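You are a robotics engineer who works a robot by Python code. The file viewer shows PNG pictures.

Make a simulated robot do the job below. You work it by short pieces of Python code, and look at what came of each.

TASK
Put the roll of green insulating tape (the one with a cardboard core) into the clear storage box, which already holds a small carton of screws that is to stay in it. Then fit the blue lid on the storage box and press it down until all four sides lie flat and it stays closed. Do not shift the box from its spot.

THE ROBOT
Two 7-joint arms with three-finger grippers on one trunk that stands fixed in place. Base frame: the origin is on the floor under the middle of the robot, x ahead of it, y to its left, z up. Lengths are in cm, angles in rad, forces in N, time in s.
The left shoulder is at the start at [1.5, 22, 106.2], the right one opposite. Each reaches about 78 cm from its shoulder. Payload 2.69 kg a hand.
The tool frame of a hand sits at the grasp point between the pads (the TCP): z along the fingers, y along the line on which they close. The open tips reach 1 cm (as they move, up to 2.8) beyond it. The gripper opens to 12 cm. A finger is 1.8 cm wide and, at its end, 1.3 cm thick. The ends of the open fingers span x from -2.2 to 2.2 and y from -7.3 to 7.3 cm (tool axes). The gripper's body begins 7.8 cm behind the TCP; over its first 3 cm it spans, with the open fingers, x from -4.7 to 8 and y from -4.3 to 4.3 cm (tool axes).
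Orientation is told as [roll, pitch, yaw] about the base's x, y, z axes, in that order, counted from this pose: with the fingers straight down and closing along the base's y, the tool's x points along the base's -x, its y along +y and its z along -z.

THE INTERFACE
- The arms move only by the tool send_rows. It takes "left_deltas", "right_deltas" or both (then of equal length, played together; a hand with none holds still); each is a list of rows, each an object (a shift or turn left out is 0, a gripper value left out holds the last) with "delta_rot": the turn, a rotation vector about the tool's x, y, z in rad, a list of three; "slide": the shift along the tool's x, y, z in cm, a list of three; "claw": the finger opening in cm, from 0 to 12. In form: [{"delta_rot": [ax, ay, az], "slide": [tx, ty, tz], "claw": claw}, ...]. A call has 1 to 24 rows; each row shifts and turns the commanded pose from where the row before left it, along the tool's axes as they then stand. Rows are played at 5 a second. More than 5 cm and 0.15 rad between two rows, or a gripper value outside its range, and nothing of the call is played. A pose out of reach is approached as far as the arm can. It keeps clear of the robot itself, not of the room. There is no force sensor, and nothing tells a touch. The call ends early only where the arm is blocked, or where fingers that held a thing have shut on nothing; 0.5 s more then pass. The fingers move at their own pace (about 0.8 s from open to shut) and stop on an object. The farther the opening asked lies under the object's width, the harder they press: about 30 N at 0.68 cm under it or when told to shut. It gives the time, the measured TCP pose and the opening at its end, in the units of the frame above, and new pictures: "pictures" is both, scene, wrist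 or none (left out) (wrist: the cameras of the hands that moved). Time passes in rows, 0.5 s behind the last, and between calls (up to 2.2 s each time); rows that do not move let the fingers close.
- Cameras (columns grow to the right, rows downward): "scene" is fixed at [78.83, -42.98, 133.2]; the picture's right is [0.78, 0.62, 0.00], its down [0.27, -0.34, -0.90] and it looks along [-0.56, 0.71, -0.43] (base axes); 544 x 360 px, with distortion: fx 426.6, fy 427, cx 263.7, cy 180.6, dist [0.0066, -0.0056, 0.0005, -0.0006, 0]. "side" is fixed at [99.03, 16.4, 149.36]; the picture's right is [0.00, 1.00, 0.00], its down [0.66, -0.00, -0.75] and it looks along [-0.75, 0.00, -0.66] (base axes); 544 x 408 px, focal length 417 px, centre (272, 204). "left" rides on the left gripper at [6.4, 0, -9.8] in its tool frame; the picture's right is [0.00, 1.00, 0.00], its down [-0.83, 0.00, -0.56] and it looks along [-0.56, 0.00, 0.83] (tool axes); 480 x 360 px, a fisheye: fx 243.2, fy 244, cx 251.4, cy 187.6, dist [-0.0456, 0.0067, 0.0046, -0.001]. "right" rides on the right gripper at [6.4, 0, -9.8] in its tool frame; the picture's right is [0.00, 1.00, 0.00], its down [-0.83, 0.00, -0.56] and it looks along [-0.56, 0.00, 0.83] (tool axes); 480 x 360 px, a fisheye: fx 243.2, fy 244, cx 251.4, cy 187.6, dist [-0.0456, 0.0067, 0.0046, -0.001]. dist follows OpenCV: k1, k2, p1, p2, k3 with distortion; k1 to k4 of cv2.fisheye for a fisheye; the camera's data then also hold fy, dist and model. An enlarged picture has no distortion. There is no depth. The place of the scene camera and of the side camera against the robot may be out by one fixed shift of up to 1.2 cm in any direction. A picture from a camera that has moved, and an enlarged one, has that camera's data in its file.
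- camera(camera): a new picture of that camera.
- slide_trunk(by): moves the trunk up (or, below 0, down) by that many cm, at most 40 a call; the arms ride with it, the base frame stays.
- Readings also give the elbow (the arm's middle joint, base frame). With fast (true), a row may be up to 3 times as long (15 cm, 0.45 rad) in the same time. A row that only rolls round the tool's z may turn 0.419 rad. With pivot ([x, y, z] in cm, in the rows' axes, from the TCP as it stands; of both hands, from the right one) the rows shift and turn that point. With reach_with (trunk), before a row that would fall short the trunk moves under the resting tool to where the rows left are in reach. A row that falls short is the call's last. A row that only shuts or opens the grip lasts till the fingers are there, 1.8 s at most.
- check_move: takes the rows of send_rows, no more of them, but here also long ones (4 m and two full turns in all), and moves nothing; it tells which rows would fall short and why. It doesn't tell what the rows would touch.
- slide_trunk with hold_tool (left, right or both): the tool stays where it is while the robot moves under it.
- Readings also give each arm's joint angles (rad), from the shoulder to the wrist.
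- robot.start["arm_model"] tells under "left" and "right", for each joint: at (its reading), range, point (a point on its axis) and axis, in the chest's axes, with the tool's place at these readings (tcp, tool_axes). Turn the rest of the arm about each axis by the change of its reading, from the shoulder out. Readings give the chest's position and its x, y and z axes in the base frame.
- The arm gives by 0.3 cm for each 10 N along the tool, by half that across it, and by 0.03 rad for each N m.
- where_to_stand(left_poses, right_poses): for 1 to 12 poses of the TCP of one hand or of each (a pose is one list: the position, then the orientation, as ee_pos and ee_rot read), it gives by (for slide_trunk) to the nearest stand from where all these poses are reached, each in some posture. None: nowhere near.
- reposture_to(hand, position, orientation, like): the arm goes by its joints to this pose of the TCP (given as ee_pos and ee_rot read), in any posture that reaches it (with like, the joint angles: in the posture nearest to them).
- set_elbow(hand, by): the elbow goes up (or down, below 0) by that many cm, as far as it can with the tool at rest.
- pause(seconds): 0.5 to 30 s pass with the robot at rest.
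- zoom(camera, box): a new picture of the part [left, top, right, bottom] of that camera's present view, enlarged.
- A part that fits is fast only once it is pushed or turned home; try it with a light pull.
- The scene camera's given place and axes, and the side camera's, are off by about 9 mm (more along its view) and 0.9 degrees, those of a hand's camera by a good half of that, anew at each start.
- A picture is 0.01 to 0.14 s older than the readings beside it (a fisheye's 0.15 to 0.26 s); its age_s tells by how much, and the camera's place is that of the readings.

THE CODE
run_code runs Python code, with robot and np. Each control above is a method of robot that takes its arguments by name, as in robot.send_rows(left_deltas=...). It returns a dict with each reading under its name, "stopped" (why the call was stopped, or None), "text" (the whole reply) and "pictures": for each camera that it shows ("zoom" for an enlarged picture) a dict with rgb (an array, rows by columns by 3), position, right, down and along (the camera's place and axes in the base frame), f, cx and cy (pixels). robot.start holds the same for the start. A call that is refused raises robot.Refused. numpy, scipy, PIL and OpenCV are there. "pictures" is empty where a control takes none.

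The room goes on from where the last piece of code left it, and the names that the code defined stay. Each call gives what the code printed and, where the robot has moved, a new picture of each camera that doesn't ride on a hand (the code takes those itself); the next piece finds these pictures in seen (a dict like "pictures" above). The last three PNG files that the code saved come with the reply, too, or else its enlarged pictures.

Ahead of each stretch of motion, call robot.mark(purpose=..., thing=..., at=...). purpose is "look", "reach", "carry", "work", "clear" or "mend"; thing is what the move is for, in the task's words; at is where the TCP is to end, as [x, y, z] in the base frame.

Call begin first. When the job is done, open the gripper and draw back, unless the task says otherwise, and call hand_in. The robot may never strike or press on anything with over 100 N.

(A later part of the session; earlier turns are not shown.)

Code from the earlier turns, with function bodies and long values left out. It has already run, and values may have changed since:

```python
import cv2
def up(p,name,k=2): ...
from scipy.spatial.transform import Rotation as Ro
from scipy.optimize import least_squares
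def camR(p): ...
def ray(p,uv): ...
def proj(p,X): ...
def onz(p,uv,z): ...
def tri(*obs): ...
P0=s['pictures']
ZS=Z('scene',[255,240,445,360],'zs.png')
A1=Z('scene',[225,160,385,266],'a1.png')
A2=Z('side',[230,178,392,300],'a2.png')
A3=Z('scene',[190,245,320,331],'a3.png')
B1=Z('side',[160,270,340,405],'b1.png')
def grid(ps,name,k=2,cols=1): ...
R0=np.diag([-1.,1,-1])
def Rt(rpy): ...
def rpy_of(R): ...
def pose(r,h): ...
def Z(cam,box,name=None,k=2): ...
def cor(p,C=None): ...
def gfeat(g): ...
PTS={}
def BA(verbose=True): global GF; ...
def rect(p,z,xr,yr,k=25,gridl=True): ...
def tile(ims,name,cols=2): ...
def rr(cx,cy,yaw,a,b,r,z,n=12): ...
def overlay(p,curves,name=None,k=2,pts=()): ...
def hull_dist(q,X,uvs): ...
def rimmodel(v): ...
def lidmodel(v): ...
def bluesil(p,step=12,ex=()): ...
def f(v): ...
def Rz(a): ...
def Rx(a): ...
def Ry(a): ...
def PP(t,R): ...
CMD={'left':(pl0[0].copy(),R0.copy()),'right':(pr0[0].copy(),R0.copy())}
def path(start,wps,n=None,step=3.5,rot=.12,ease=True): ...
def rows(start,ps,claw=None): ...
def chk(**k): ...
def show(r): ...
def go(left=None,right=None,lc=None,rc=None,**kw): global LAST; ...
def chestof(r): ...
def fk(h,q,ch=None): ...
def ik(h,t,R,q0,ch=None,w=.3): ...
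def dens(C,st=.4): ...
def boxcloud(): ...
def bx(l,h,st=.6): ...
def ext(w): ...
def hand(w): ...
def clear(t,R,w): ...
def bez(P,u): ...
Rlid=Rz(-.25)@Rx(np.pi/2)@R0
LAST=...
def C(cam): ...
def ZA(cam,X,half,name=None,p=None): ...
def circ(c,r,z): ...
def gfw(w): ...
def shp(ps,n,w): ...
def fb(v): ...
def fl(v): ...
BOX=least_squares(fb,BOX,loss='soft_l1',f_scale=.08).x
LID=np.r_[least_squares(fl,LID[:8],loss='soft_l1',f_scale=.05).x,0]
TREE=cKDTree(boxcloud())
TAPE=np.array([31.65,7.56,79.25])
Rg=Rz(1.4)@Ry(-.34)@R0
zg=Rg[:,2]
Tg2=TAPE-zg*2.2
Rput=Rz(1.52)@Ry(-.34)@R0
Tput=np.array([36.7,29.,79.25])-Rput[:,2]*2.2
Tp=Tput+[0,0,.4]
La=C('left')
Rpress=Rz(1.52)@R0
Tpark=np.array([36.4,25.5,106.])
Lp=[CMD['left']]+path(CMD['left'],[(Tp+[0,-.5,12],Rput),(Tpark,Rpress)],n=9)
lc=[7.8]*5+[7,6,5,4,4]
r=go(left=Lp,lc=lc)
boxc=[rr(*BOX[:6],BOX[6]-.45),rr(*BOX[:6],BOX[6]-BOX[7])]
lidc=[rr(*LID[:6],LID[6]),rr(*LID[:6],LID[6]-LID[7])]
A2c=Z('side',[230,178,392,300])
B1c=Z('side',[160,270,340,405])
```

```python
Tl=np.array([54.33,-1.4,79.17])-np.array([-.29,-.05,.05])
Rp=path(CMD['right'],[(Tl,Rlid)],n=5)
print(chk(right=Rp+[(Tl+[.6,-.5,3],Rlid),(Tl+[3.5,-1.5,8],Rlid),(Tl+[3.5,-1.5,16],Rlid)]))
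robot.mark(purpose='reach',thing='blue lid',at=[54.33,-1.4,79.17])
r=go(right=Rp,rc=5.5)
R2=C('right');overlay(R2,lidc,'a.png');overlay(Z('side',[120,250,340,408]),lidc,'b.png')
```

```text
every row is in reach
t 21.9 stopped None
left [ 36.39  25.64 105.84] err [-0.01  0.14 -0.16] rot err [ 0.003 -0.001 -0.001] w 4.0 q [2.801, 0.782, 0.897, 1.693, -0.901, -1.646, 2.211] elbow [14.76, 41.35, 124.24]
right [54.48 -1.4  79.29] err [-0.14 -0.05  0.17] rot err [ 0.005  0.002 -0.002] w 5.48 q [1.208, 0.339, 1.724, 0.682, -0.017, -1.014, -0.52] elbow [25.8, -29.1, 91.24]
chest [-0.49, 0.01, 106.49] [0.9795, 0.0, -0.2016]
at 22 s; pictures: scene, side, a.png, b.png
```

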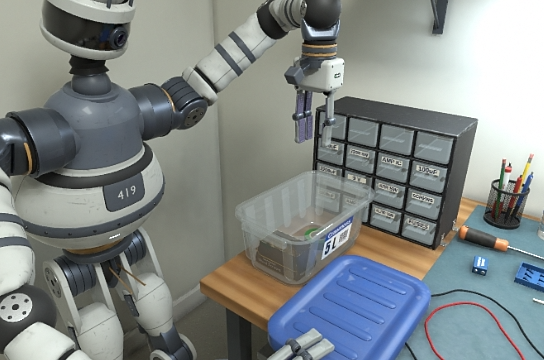

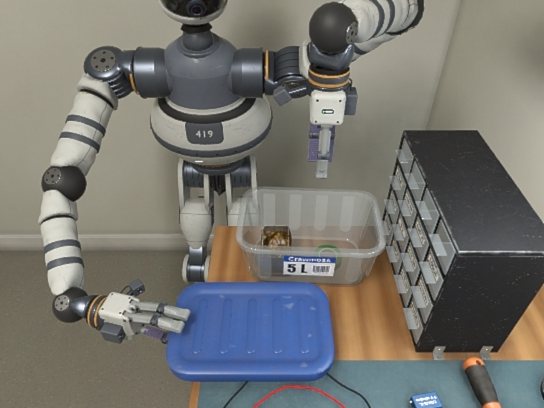

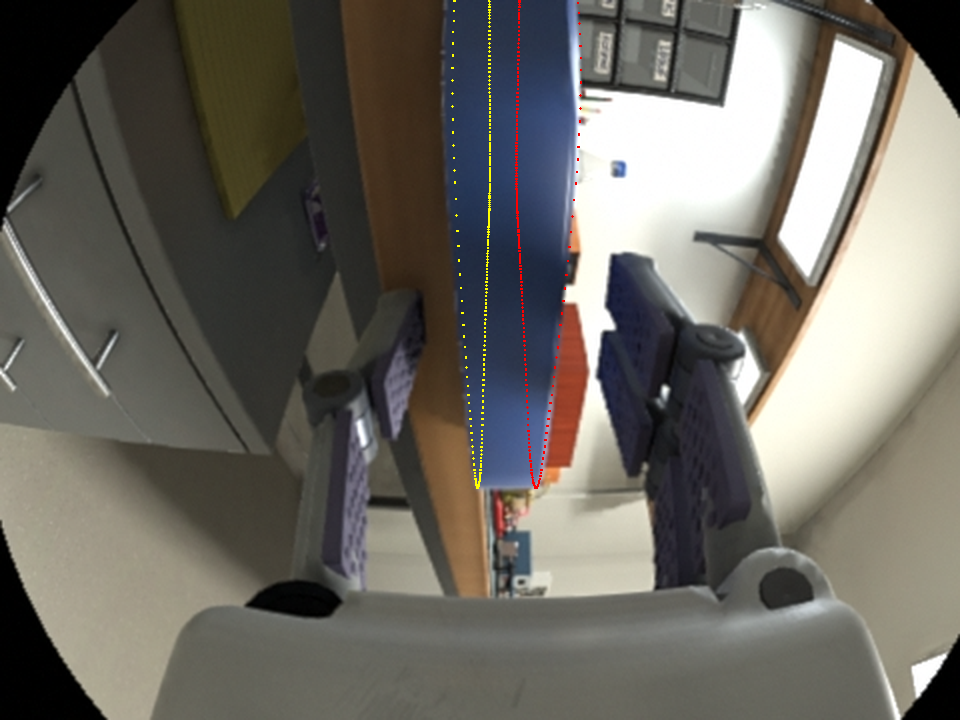

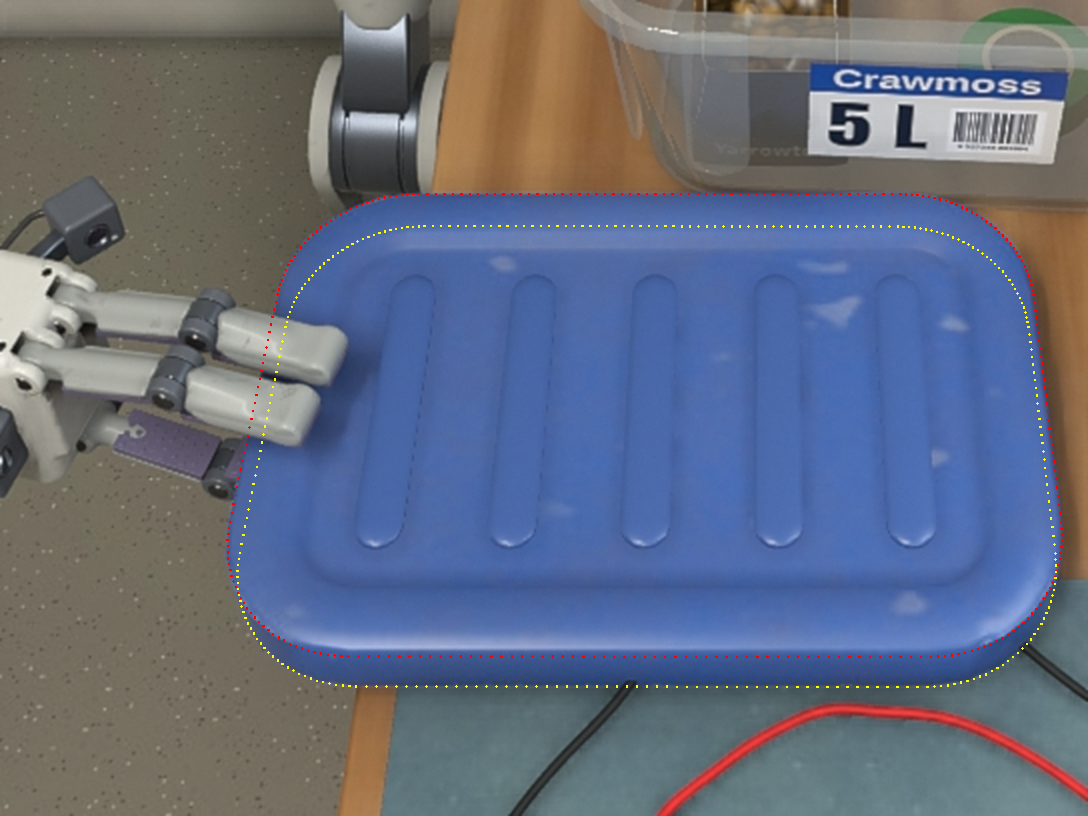

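```python
Tl=Tl+[0,0,-.15]
r=go(right=[(Tl,Rlid),(Tl,Rlid)],rc=[3.5,0.])
R3=C('right');overlay(R3,lidc,'a.png');GRIP0=pose(r,'right')
if 1.5<r['right_grip_width']<3.2:
    robot.mark(purpose='carry',thing='blue lid',at=[35.8,10.2,94.])
    r=go(right=[(Tl+[.05,0,.7],Rlid),(Tl+[.3,-.2,2],Rlid),(Tl+[1,-.6,3.8],Rlid),(Tl+[1.6,-.9,5],Rlid)])
    R4=C('right');up(R4,'b.png');Z('scene',[245,200,465,346],'c.png')
```

```text
t 23.1 stopped None
left [ 36.36  25.62 105.84] err [-0.04  0.12 -0.16] rot err [ 0.003 -0.001 -0.001] w 4.0 q [2.801, 0.782, 0.897, 1.693, -0.901, -1.646, 2.211] elbow [14.76, 41.35, 124.24]
right [54.44 -1.5  79.14] err [-0.18 -0.15  0.17] rot err [ 0.012 -0.011 -0.001] w 2.33 q [1.201, 0.326, 1.731, 0.658, -0.014, -1.033, -0.539] elbow [25.66, -28.74, 91.12]
chest [-0.52, -0.01, 106.49] [0.9795, 0.0, -0.2013]
t 24.4 stopped None
left [ 36.39  25.64 105.84] err [-0.01  0.14 -0.16] rot err [ 0.003 -0.001 -0.001] w 4.0 q [2.801, 0.782, 0.897, 1.693, -0.901, -1.646, 2.211] elbow [14.76, 41.35, 124.24]
right [55.97 -2.13 84.22] err [-0.25  0.12  0.25] rot err [-0.004  0.001 -0.001] w 2.23 q [1.307, 0.405, 1.695, 0.789, -0.016, -0.958, -0.422] elbow [26.78, -31.03, 94.18]
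chest [-0.48, 0.01, 106.49] [0.9794, 0.0, -0.2018]
at 24 s; pictures: scene, side, a.png, b.png, c.png
```

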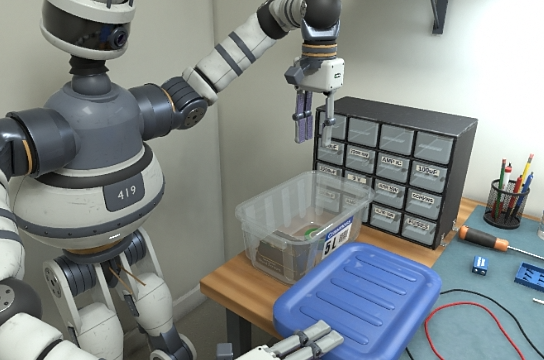

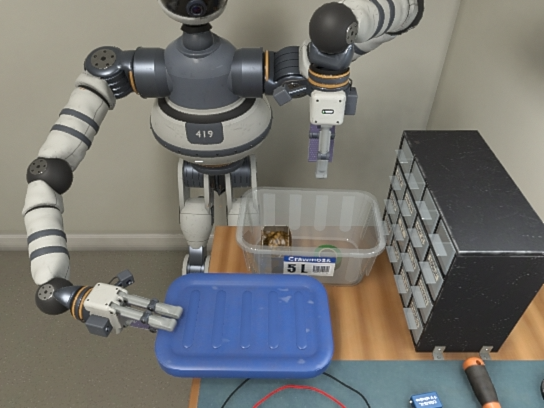

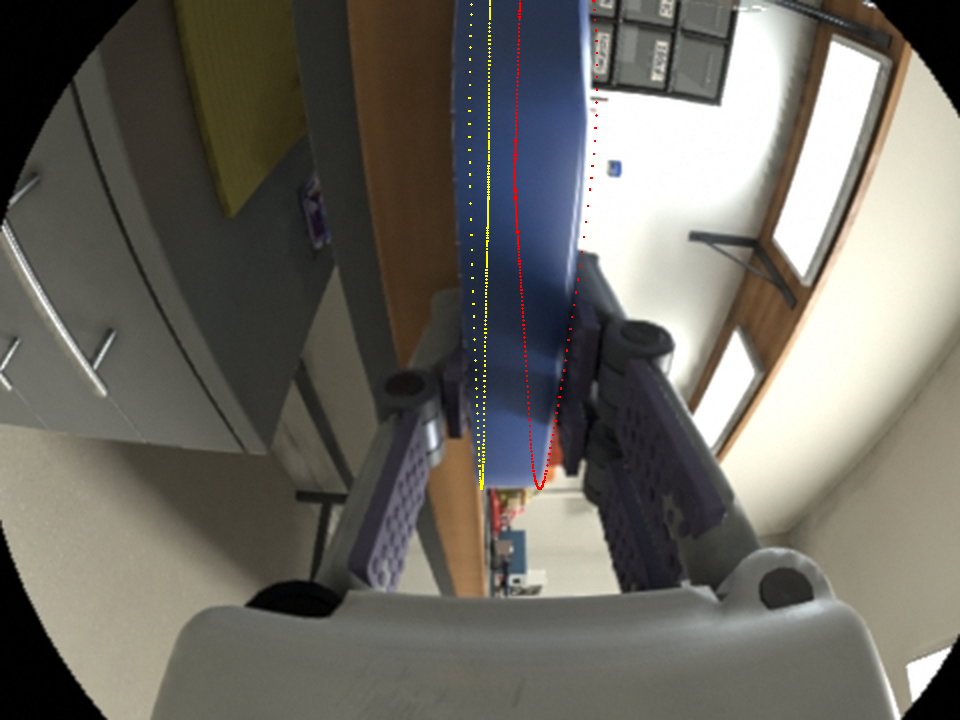

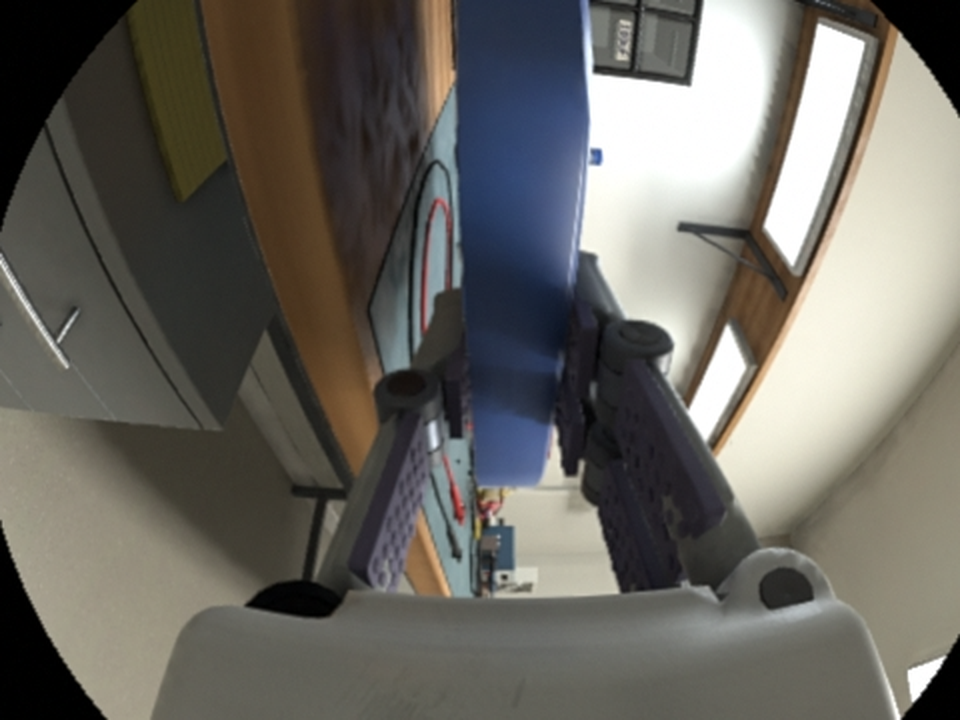

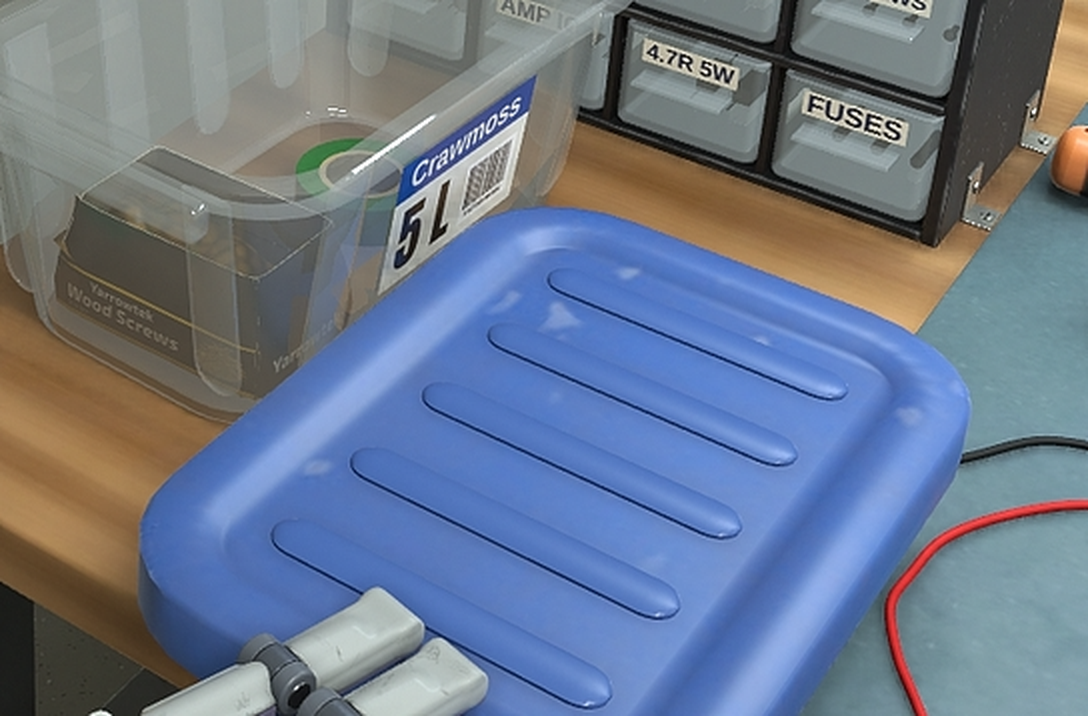

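```python
# lid frame: origin at the centre of the skirt's bottom plane
LID0=(np.array([LID[0],LID[1],77.95]),Rz(LID[2]))
LM=(lidmodel(LID)-LID0[0])@LID0[1]
LSP={k:LID0[1].T@(PTS[k]-LID0[0]) for k in('sp1','sp2','sp3','sp4','sp5','sp6')}
def lidcurves(L): return [rr(0,0,0,*LID[3:6],z)@L[1].T+L[0] for z in (LID[6]-77.95,0.05)]
def spot(p,L,k):
    q=cor(p);c=LSP[k];g=np.arange(-1.3,1.3,.05);X,Y=np.meshgrid(g,g,indexing='ij')
    W=(np.c_[X.ravel(),Y.ravel(),0*X.ravel()]+c)@L[1].T+L[0]
    uv=proj(q,W).reshape(*X.shape,2).astype(np.float32)
    im=cv2.remap(p['rgb'],uv[...,0]-.5,uv[...,1]-.5,cv2.INTER_CUBIC).astype(float)
    v=cv2.GaussianBlur(im[...,0],(0,0),2);v=v-cv2.medianBlur(v.astype(np.uint8),41)
    v[np.hypot(X,Y)>1.1]=0
    w=np.clip(v-.5*v.max(),0,None)
    return (uv*w[...,None]).sum((0,1))/w.sum()
def fitlid(ps,L,spots=('sp1','sp2','sp4','sp5'),verbose=True):
    S=[(cor(p),bluesil(p)) for p in ps]
    for it,thr in enumerate((2.,.6,.25,.2)):
        X=LM@L[1].T+L[0]
        S2=[(q,u[np.abs(hull_dist(q,X,u))<thr]) for q,u in S]
        SP=[(cor(p),k,spot(p,L,k)) for p in ps for k in spots if p['cam'] in('scene','side')] if it>=2 else []
        def mk(v): return L[0]+v[:3],Ro.from_rotvec(v[3:]).as_matrix()@L[1]
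        def f(v):
            t,R=mk(v);r=[hull_dist(q,LM@R.T+t,u) for q,u in S2]
            for q,k,uv in SP: r.append(2*np.cross(t+R@LSP[k]-q['position'],ray(q,uv)))
            return np.concatenate(r)
        o=least_squares(f,np.zeros(6),loss='cauchy',f_scale=.1);L=mk(o.x)
    if verbose: print('lid',L[0],'rpy',Ro.from_matrix(L[1]).as_euler('xyz'),'rms',round(np.std(o.fun),3),[len(u) for q,u in S2],np.linalg.norm(o.fun[len(o.fun)-3*len(SP):].reshape(-1,3),axis=1)/2)
    return L
for k in('sp1','sp2','sp4','sp5'):
    X,e=tri(*[(cor(p),spot(p,LID0,k)) for p in (ZS,B1)]);print(k,X-PTS[k],e);LSP[k]=LID0[1].T@(X-LID0[0])
fitlid([ZS,B1],LID0)
def rel(A,B): return A[1].T@(B[0]-A[0]),A[1].T@B[1]
def mul(A,B): return A[0]+A[1]@B[0],A[1]@B[1]
def inv(A): return -A[1].T@A[0],A[1].T
def lidpics(L):
    o=[]
    for c in('scene','side'):
        uv=proj(cor(P0[c]),LM@L[1].T+L[0]);H,W=P0[c]['rgb'].shape[:2]
        o.append(Z(c,[max(0,uv[:,0].min()-10),max(0,uv[:,1].min()-8),min(W,uv[:,0].max()+10),min(H,uv[:,1].max()+14)]))
    return o
Lg=mul(pose(LAST,'right'),rel(GRIP0,LID0))
ps=lidpics(Lg);Lc=fitlid(ps,Lg);HL=rel(pose(LAST,'right'),Lc);print(HL)
overlay(ps[0],lidcurves(Lc),'a.png');overlay(ps[1],lidcurves(Lc),'b.png')
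```

```text
sp1 [0.144 0.076 0.058] [0.05, 0.05]
sp2 [-0.03   0.056 -0.014] [0.03, 0.03]
sp4 [-0.022 -0.011 -0.02 ] [0.0, 0.0]
sp5 [-0.089  0.171 -0.022] [0.01, 0.01]
lid [54.187 13.009 77.913] rpy [ 0.003 -0.004 -0.003] rms 0.039 [138, 233] [0.052 0.008 0.021 0.029 0.076 0.061 0.009 0.043]
lid [55.753 12.192 82.455] rpy [-0.032  0.01   0.002] rms 0.042 [136, 211] [0.063 0.023 0.039 0.029 0.082 0.049 0.013 0.043]
(array([ 3.767, -1.712, 13.826]), array([[-0.968,  0.251, -0.001],
       [-0.009, -0.028,  1.   ],
       [ 0.251,  0.968,  0.03 ]]))
at 24 s; pictures: a.png, b.png
```

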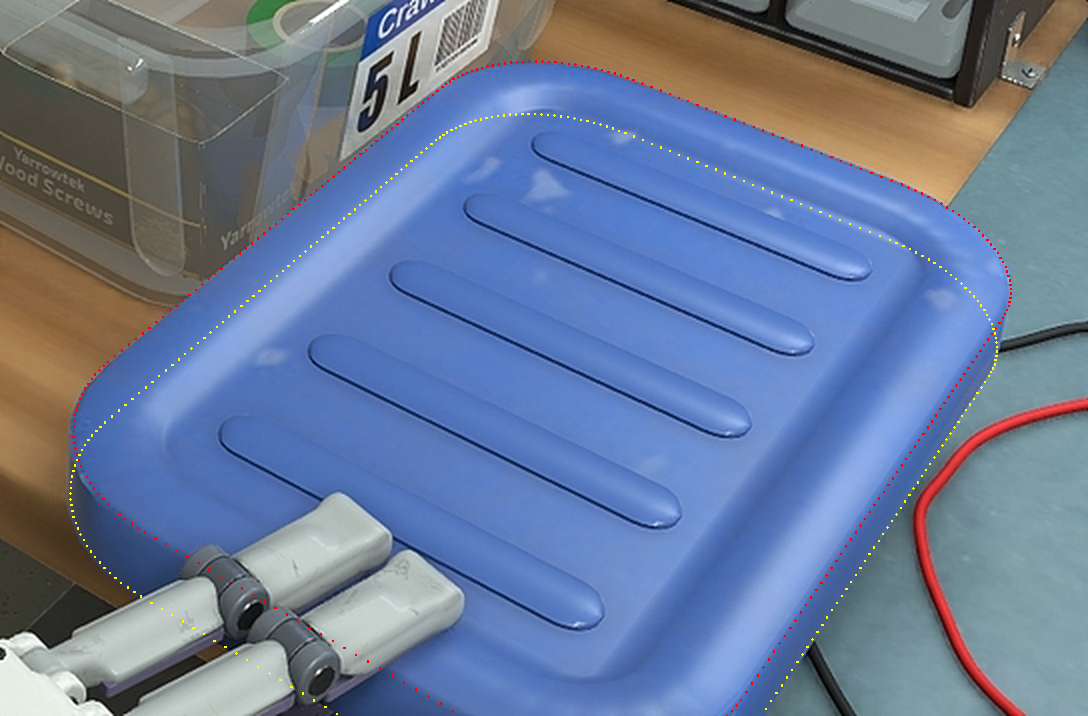

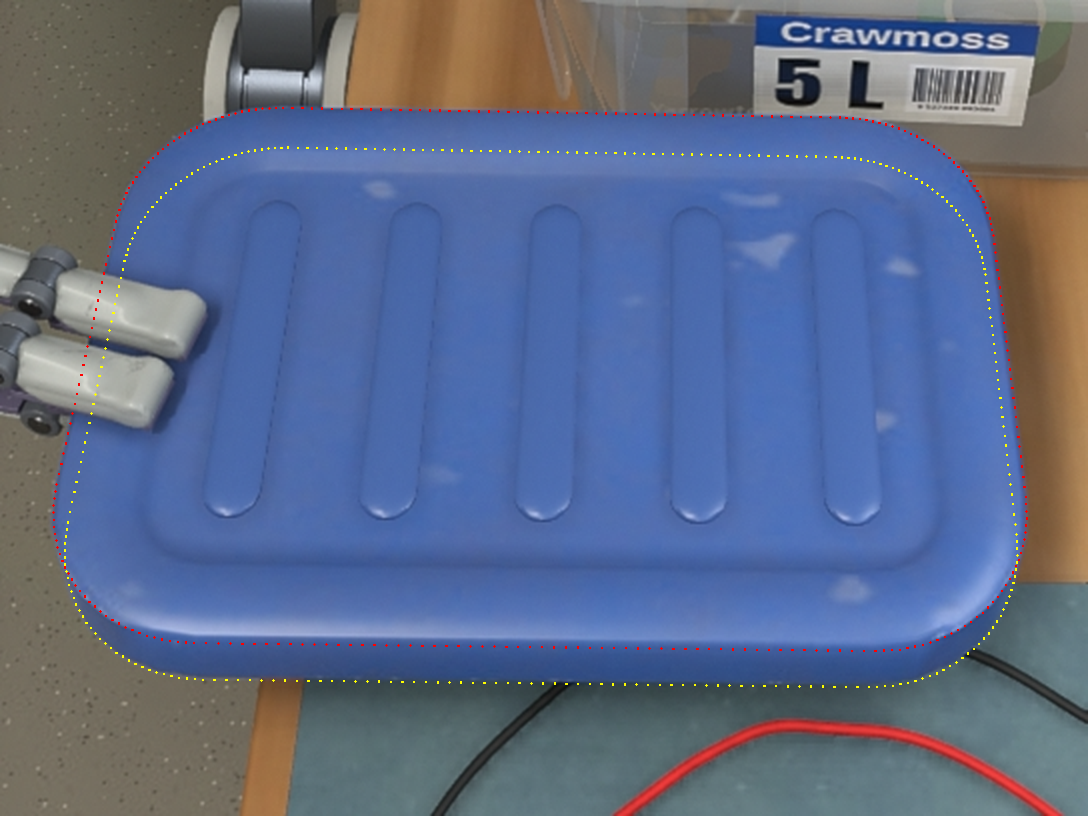

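```python
def lidpose(x,y,z,roll,yaw,pitch=0): return np.array([x,y,z],float),Rz(yaw)@Ry(pitch)@Rx(roll)
def handfor(L): return mul(L,inv(HL))
def lclear(L): return round(float(TREE.query(np.vstack([dens(c) for c in lidcurves(L)]))[0].min()),2)
BY=-.052
wps=[handfor(lidpose(58,11.8,87.5,-.03,0)),handfor(lidpose(57.7,12.2,92.5,-.03,0)),handfor(lidpose(53,14.8,95.6,-.03,-.01)),handfor(lidpose(40,22.5,95.6,-.035,-.045)),handfor(lidpose(36.4,24.4,94.3,-.05,BY))]
Rp=path(CMD['right'],wps,step=2.6)
print(len(Rp),chk(right=Rp),[lclear(mul(p,HL)) for p in Rp],[clear(t,R,2.3) for t,R in Rp])
r=go(right=Rp)
Lg=mul(pose(LAST,'right'),HL)
ps=lidpics(Lg);Lc=fitlid(ps,Lg);HL=rel(pose(LAST,'right'),Lc);print(HL)
overlay(ps[0],lidcurves(Lc)+boxc,'a.png');overlay(ps[1],lidcurves(Lc)+boxc,'b.png');overlay(C('right'),lidcurves(Lc)+boxc,'c.png')
```

```text
16 every row is in reach [2.72, 2.8, 2.39, 2.27, 2.48, 3.14, 4.02, 4.09, 4.08, 4.07, 4.06, 4.05, 4.03, 3.88, 2.96, 2.49] [15.47, 16.14, 16.31, 16.32, 16.34, 15.19, 12.99, 10.86, 8.75, 6.73, 5.0, 3.97, 3.82, 3.26, 2.34, 1.95]
t 28.1 stopped None
left [ 36.38  25.64 105.85] err [-0.02  0.14 -0.15] rot err [ 0.003 -0.001 -0.001] w 4.0 q [2.801, 0.782, 0.897, 1.693, -0.901, -1.646, 2.211] elbow [14.76, 41.35, 124.24]
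right [35.74 10.04 96.46] err [-0.082 -0.082  0.139] rot err [0.004 0.002 0.006] w 2.23 q [1.379, 0.658, 1.651, 2.168, -0.105, 0.227, -0.26] elbow [24.69, -37.49, 96.84]
chest [-0.49, 0.02, 106.5] [0.9795, 0.0, -0.2014]
lid [36.105 24.337 94.389] rpy [-0.053 -0.002 -0.045] rms 0.052 [165, 191] [0.142 0.098 0.039 0.043 0.124 0.105 0.043 0.07 ]
(array([ 3.885, -1.81 , 13.8  ]), array([[-0.968,  0.251,  0.005],
       [-0.004, -0.034,  0.999],
       [ 0.251,  0.967,  0.034]]))
at 28 s; pictures: scene, side, a.png, b.png, c.png
```

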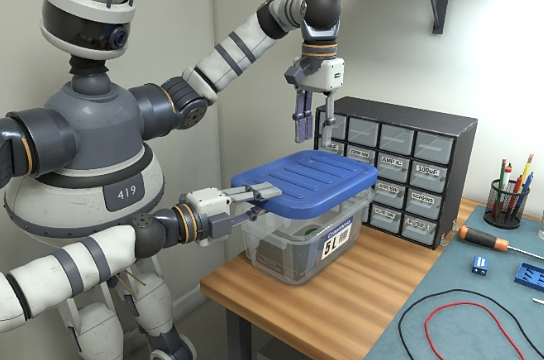

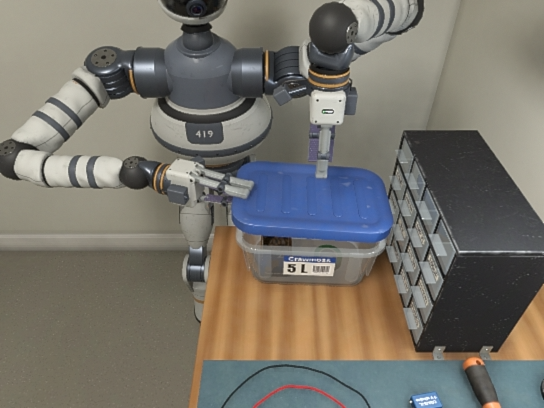

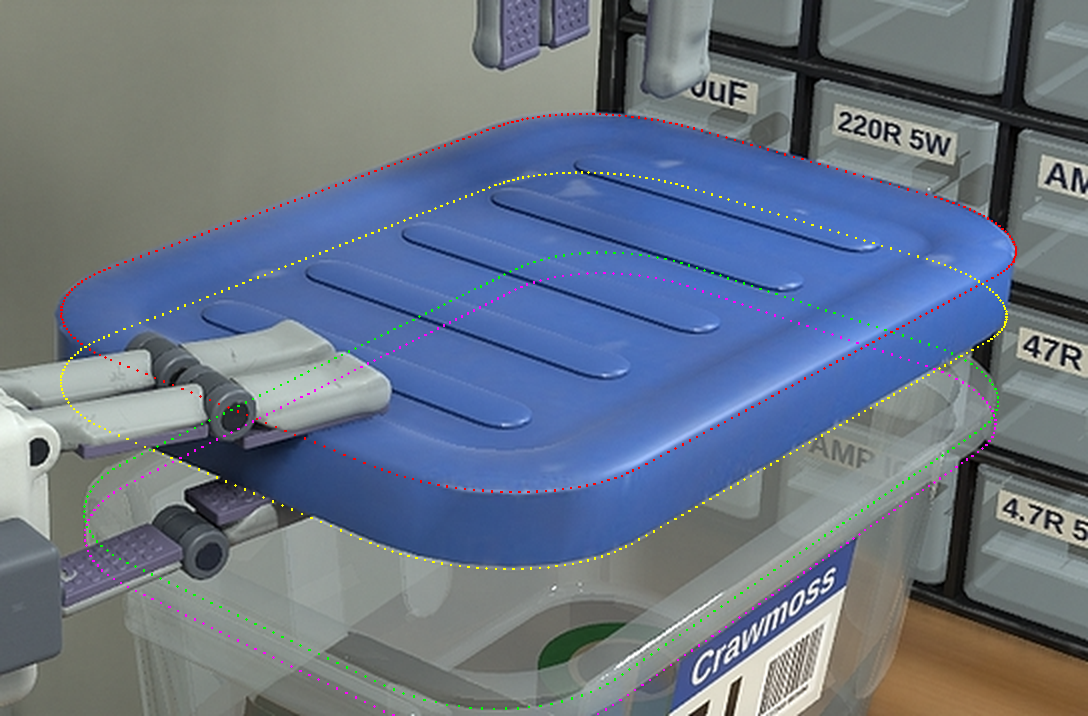

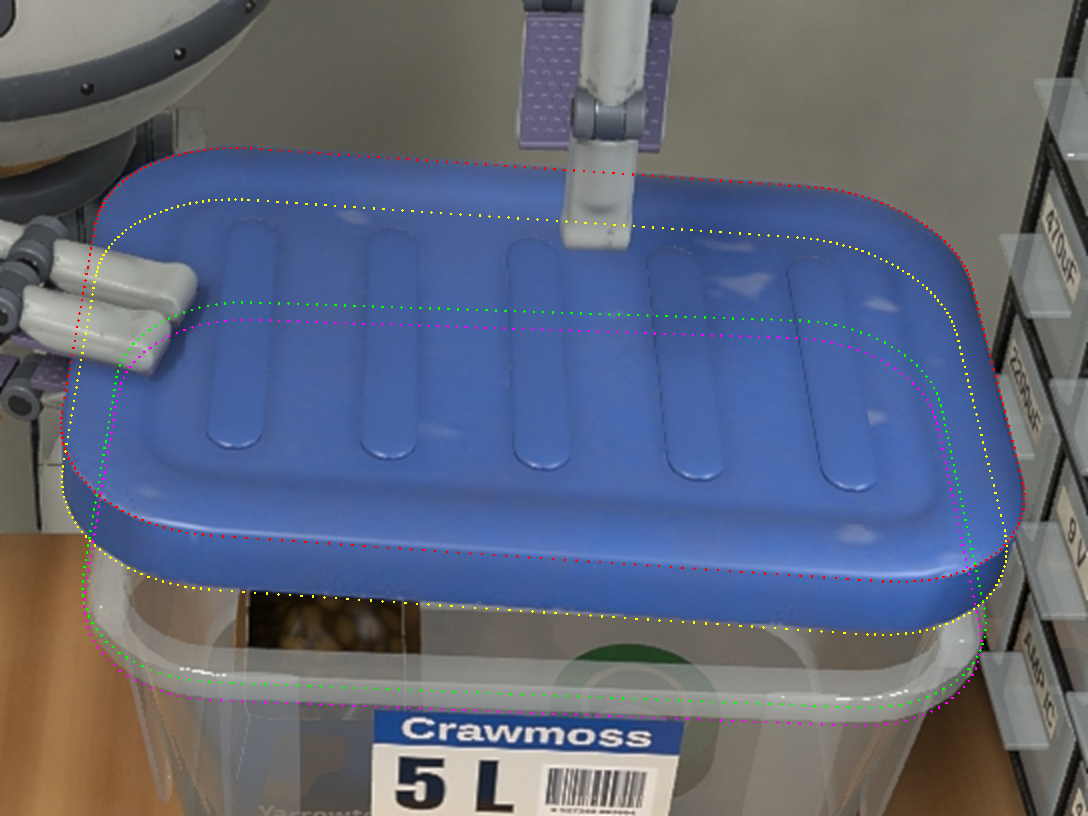

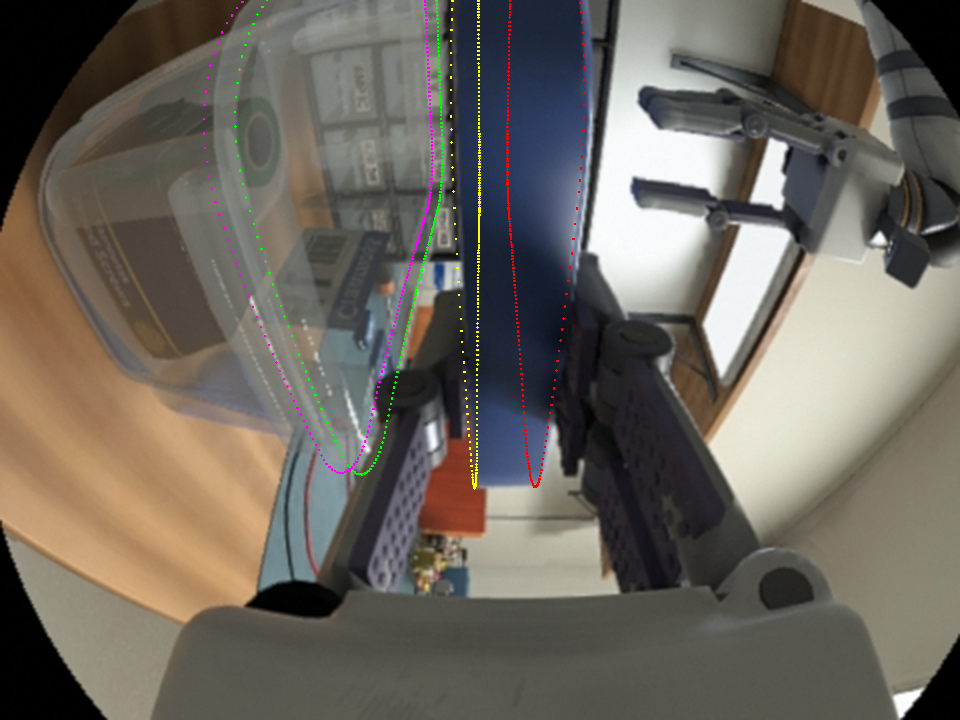

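```python
L5=C('left');L5z=Z('left',[130,0,370,240])
Lc3=fitlid(ps+[L5z],Lc)
overlay(L5z,lidcurves(Lc3)+boxc,'a.png')
def edge_refine(p,X,uvs,half=7):
    # snap silhouette samples to the strongest gradient along the hull normal
    from scipy.spatial import ConvexHull
    E=ConvexHull(proj(cor(p),X)*2).equations;g=cv2.GaussianBlur(p['rgb'].astype(np.float32),(0,0),.7);o=[]
    for uv in uvs:
        uv=np.array(uv,float);d=E[:,:2]@uv+E[:,2];i=d.argmax();n=E[i,:2];t=np.array([-n[1],n[0]]);b=uv-d[i]*n
        a=np.arange(-half,half+.1,.5);P=(b+a[:,None,None]*n+np.arange(-8,9,2)[None,:,None]*t)/2-.5
        v=cv2.remap(g,P[...,0].astype(np.float32),P[...,1].astype(np.float32),cv2.INTER_CUBIC).mean(1)
        gr=np.linalg.norm(np.gradient(v,axis=0),axis=1);o.append(b+a[gr.argmax()]*n)
    return np.array(o)
S2=[(A2c,edge_refine(A2c,rimmodel(BOX),[(300,60),(400,63),(500,66),(600,70),(700,73),(820,77),(48,335),(44,370),(1003,200),(1012,245),(1035,350),(940,102),(975,135),(52,440),(80,478),(1030,490),(1000,517),(780,533),(870,534),(280,513)])),
(A1,edge_refine(A1,rimmodel(BOX),[(150,270),(200,245),(300,195),(400,145),(500,96),(85,312),(72,345),(75,380),(570,74),(1017,235),(1008,205),(1000,275)]))]
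def fb2(v): return np.concatenate([hull_dist(cor(p),rimmodel(v),u) for p,u in S2])
o=least_squares(fb2,BOX,loss='soft_l1',f_scale=.05);print('box by fixed cams',o.x,np.std(o.fun));BOXF=o.x
print(BOX)
bf=[rr(*BOXF[:6],BOXF[6]-.45),rr(*BOXF[:6],BOXF[6]-BOXF[7])]
overlay(Z('side',[225,205,305,265]),lidcurves(Lc)+bf,'b.png');overlay(Z('side',[325,205,405,265]),lidcurves(Lc)+bf,'c.png')
```

```text
lid [36.037 24.362 94.356] rpy [-0.052 -0.001 -0.047] rms 0.069 [165, 191, 122] [0.106 0.113 0.036 0.022 0.102 0.107 0.021 0.047]
box by fixed cams [36.304 24.562 -0.051  9.425 14.497  4.319 91.012  1.195] 0.039598721319785556
[36.402 24.486 -0.054  9.474 14.595  4.5   91.119  1.286]
at 28 s; pictures: a.png, b.png, c.png
```

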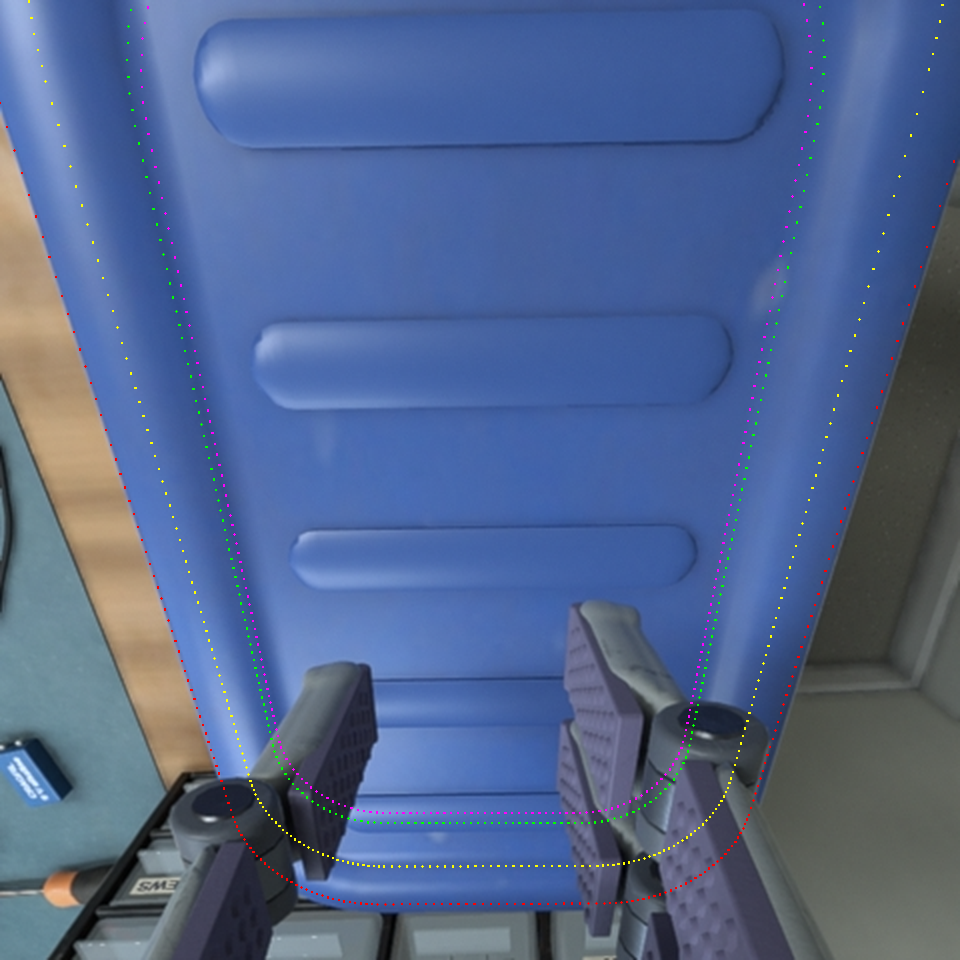

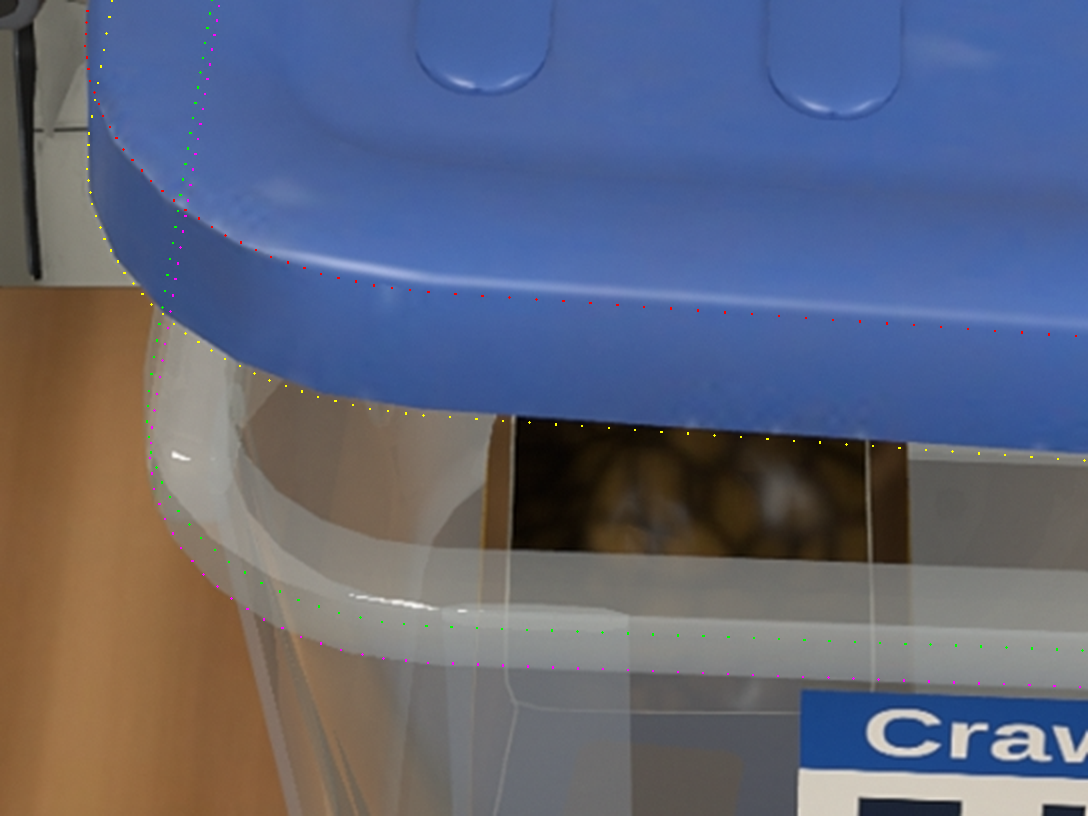

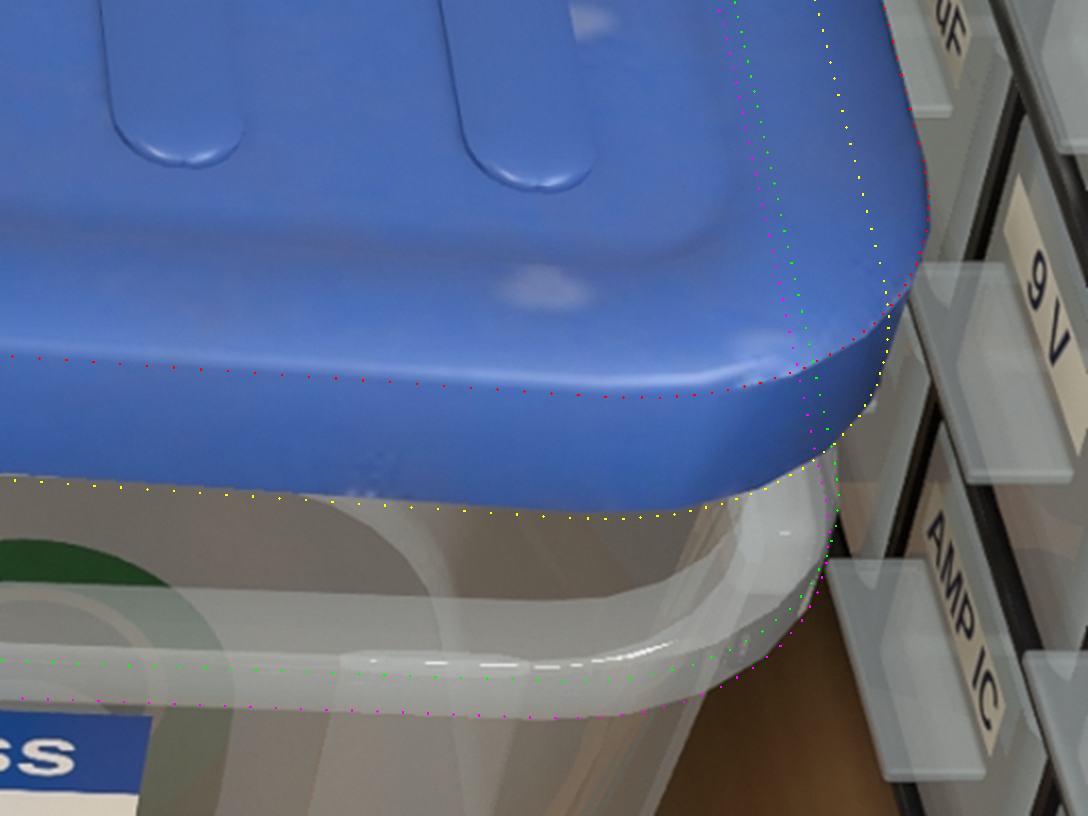

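```python
def cmdfor(L):
    t,R=handfor(L);tm,Rm=pose(LAST,'right');tc,Rc=CMD['right']
    return t+(tc-tm),Rc@Rm.T@R
def onbox(dy,z,roll): return lidpose(36.36+.052*dy,24.52+dy,z,roll,BY)
Rp=path(CMD['right'],[cmdfor(onbox(.35,92.4,-.088))],n=3)
r=go(right=Rp)
Lg=mul(pose(LAST,'right'),HL)
ps=lidpics(Lg);Lc=fitlid(ps,Lg);print(Lg[0]);HL=rel(pose(LAST,'right'),Lc)
overlay(ps[0],lidcurves(Lc)+bf,'a.png');overlay(ps[1],lidcurves(Lc)+bf,'b.png');overlay(Z('right',[130,60,330,260]),lidcurves(Lc)+bf,'c.png')
```

```text
t 29.2 stopped None
left [ 36.39  25.64 105.84] err [-0.01  0.14 -0.16] rot err [ 0.003 -0.001 -0.001] w 4.0 q [2.801, 0.782, 0.897, 1.693, -0.901, -1.646, 2.211] elbow [14.76, 41.35, 124.24]
right [36.   10.78 94.88] err [-0.005  0.04   0.042] rot err [ 0.    -0.002  0.001] w 2.23 q [1.388, 0.628, 1.611, 2.145, -0.108, 0.258, -0.272] elbow [24.71, -36.91, 96.82]
chest [-0.49, 0.02, 106.49] [0.9795, 0.0, -0.2015]
lid [36.442 24.972 92.247] rpy [-0.089 -0.001 -0.055] rms 0.056 [166, 191] [0.138 0.12  0.017 0.028 0.13  0.121 0.056 0.089]
[36.543 24.98  92.259]
at 29 s; pictures: scene, side, a.png, b.png, c.png
```

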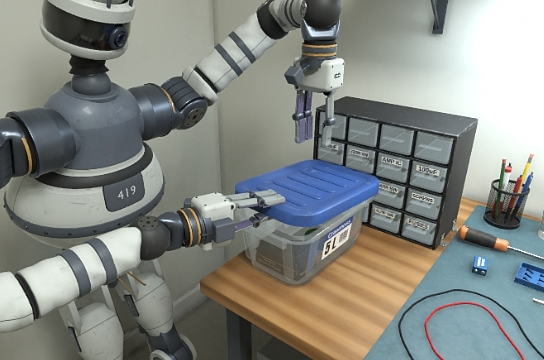

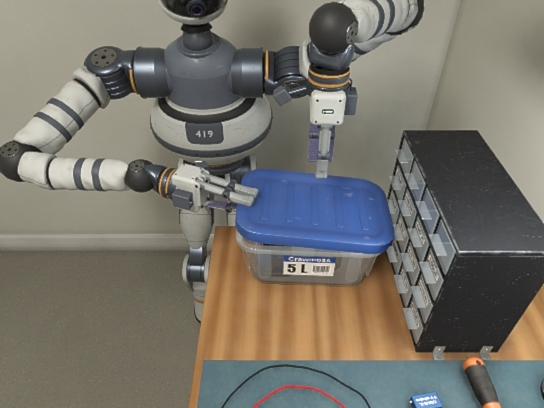

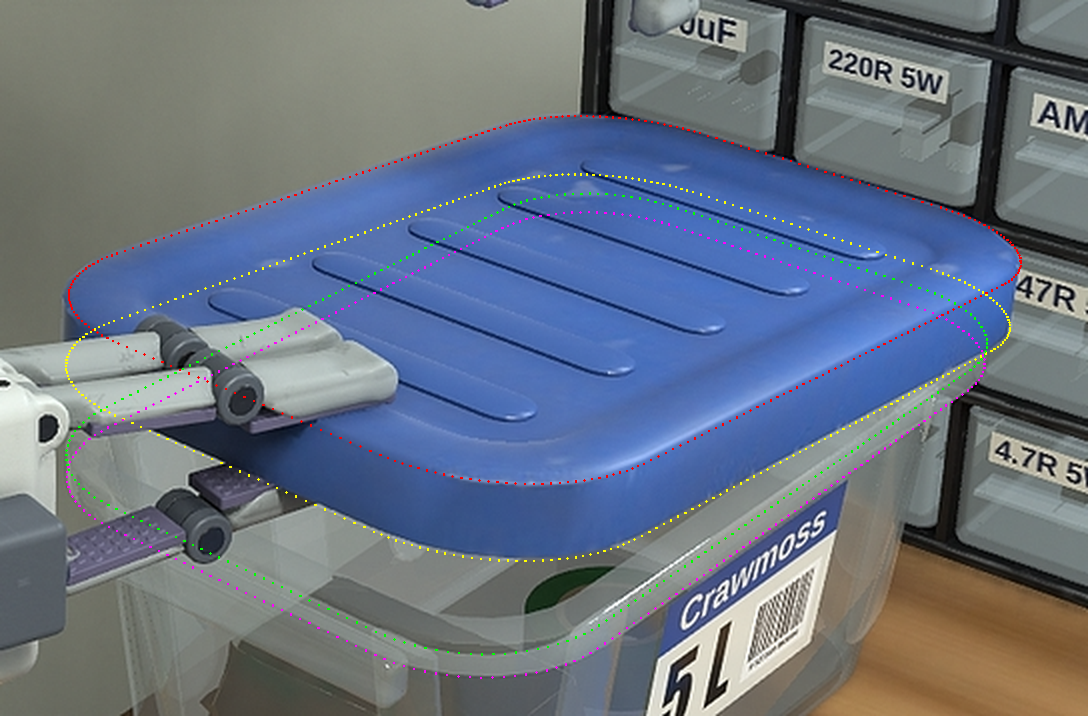

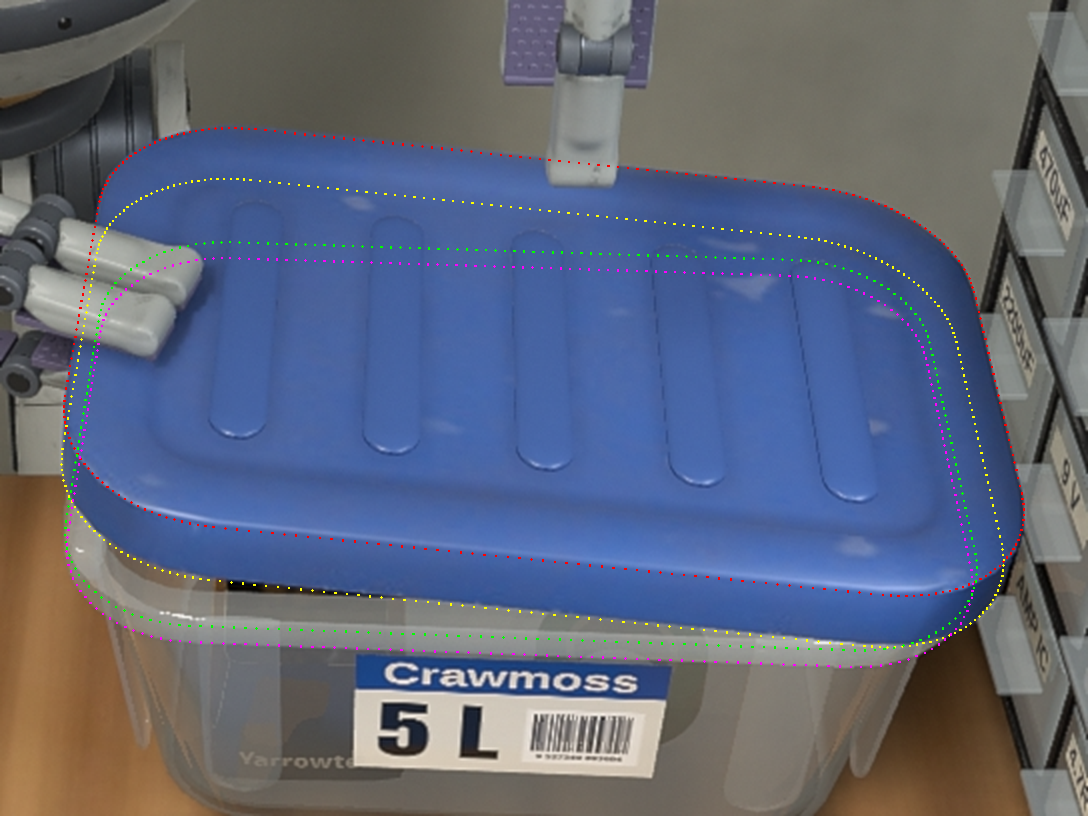

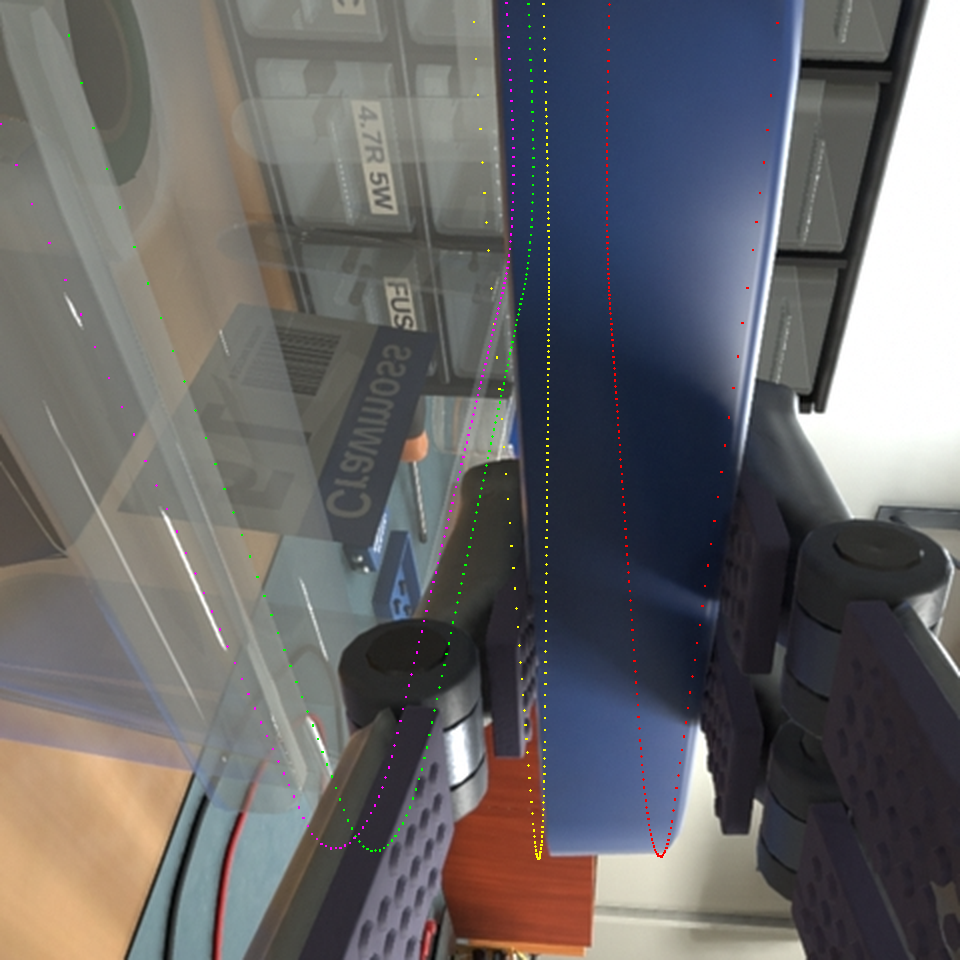

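```python
Rp=[cmdfor(onbox(.35,91.8,-.089)),cmdfor(onbox(.25,91.45,-.089)),cmdfor(onbox(.12,91.22,-.089))]
r=go(right=Rp)
Lg=mul(pose(LAST,'right'),HL)
ps=lidpics(Lg);Lc=fitlid(ps,Lg);print(Lg[0])
lab=[PTS[k] for k in('labTL','labTR','labBR','labBL')]
overlay(ps[0],lidcurves(Lc)+bf,'a.png',pts=lab);overlay(ps[1],lidcurves(Lc)+bf,'b.png',pts=lab);Z('right',[130,60,330,260],'c.png')
```

```text
t 30.5 stopped None
left [ 36.4   25.64 105.84] err [ 0.    0.14 -0.16] rot err [ 0.003 -0.001 -0.001] w 4.0 q [2.801, 0.782, 0.897, 1.693, -0.901, -1.646, 2.211] elbow [14.76, 41.35, 124.24]
right [35.86 10.49 93.76] err [-0.119  0.082 -0.055] rot err [ 0.001 -0.003 -0.005] w 2.23 q [1.346, 0.639, 1.62, 2.14, -0.136, 0.243, -0.279] elbow [24.11, -37.31, 95.85]
chest [-0.48, 0.01, 106.49] [0.9795, 0.0, -0.2016]
lid [36.344 24.648 91.236] rpy [-0.089 -0.001 -0.058] rms 0.05 [166, 198] [0.125 0.109 0.036 0.026 0.112 0.126 0.062 0.091]
[36.331 24.681 91.127]
at 31 s; pictures: scene, side, a.png, b.png, c.png
```

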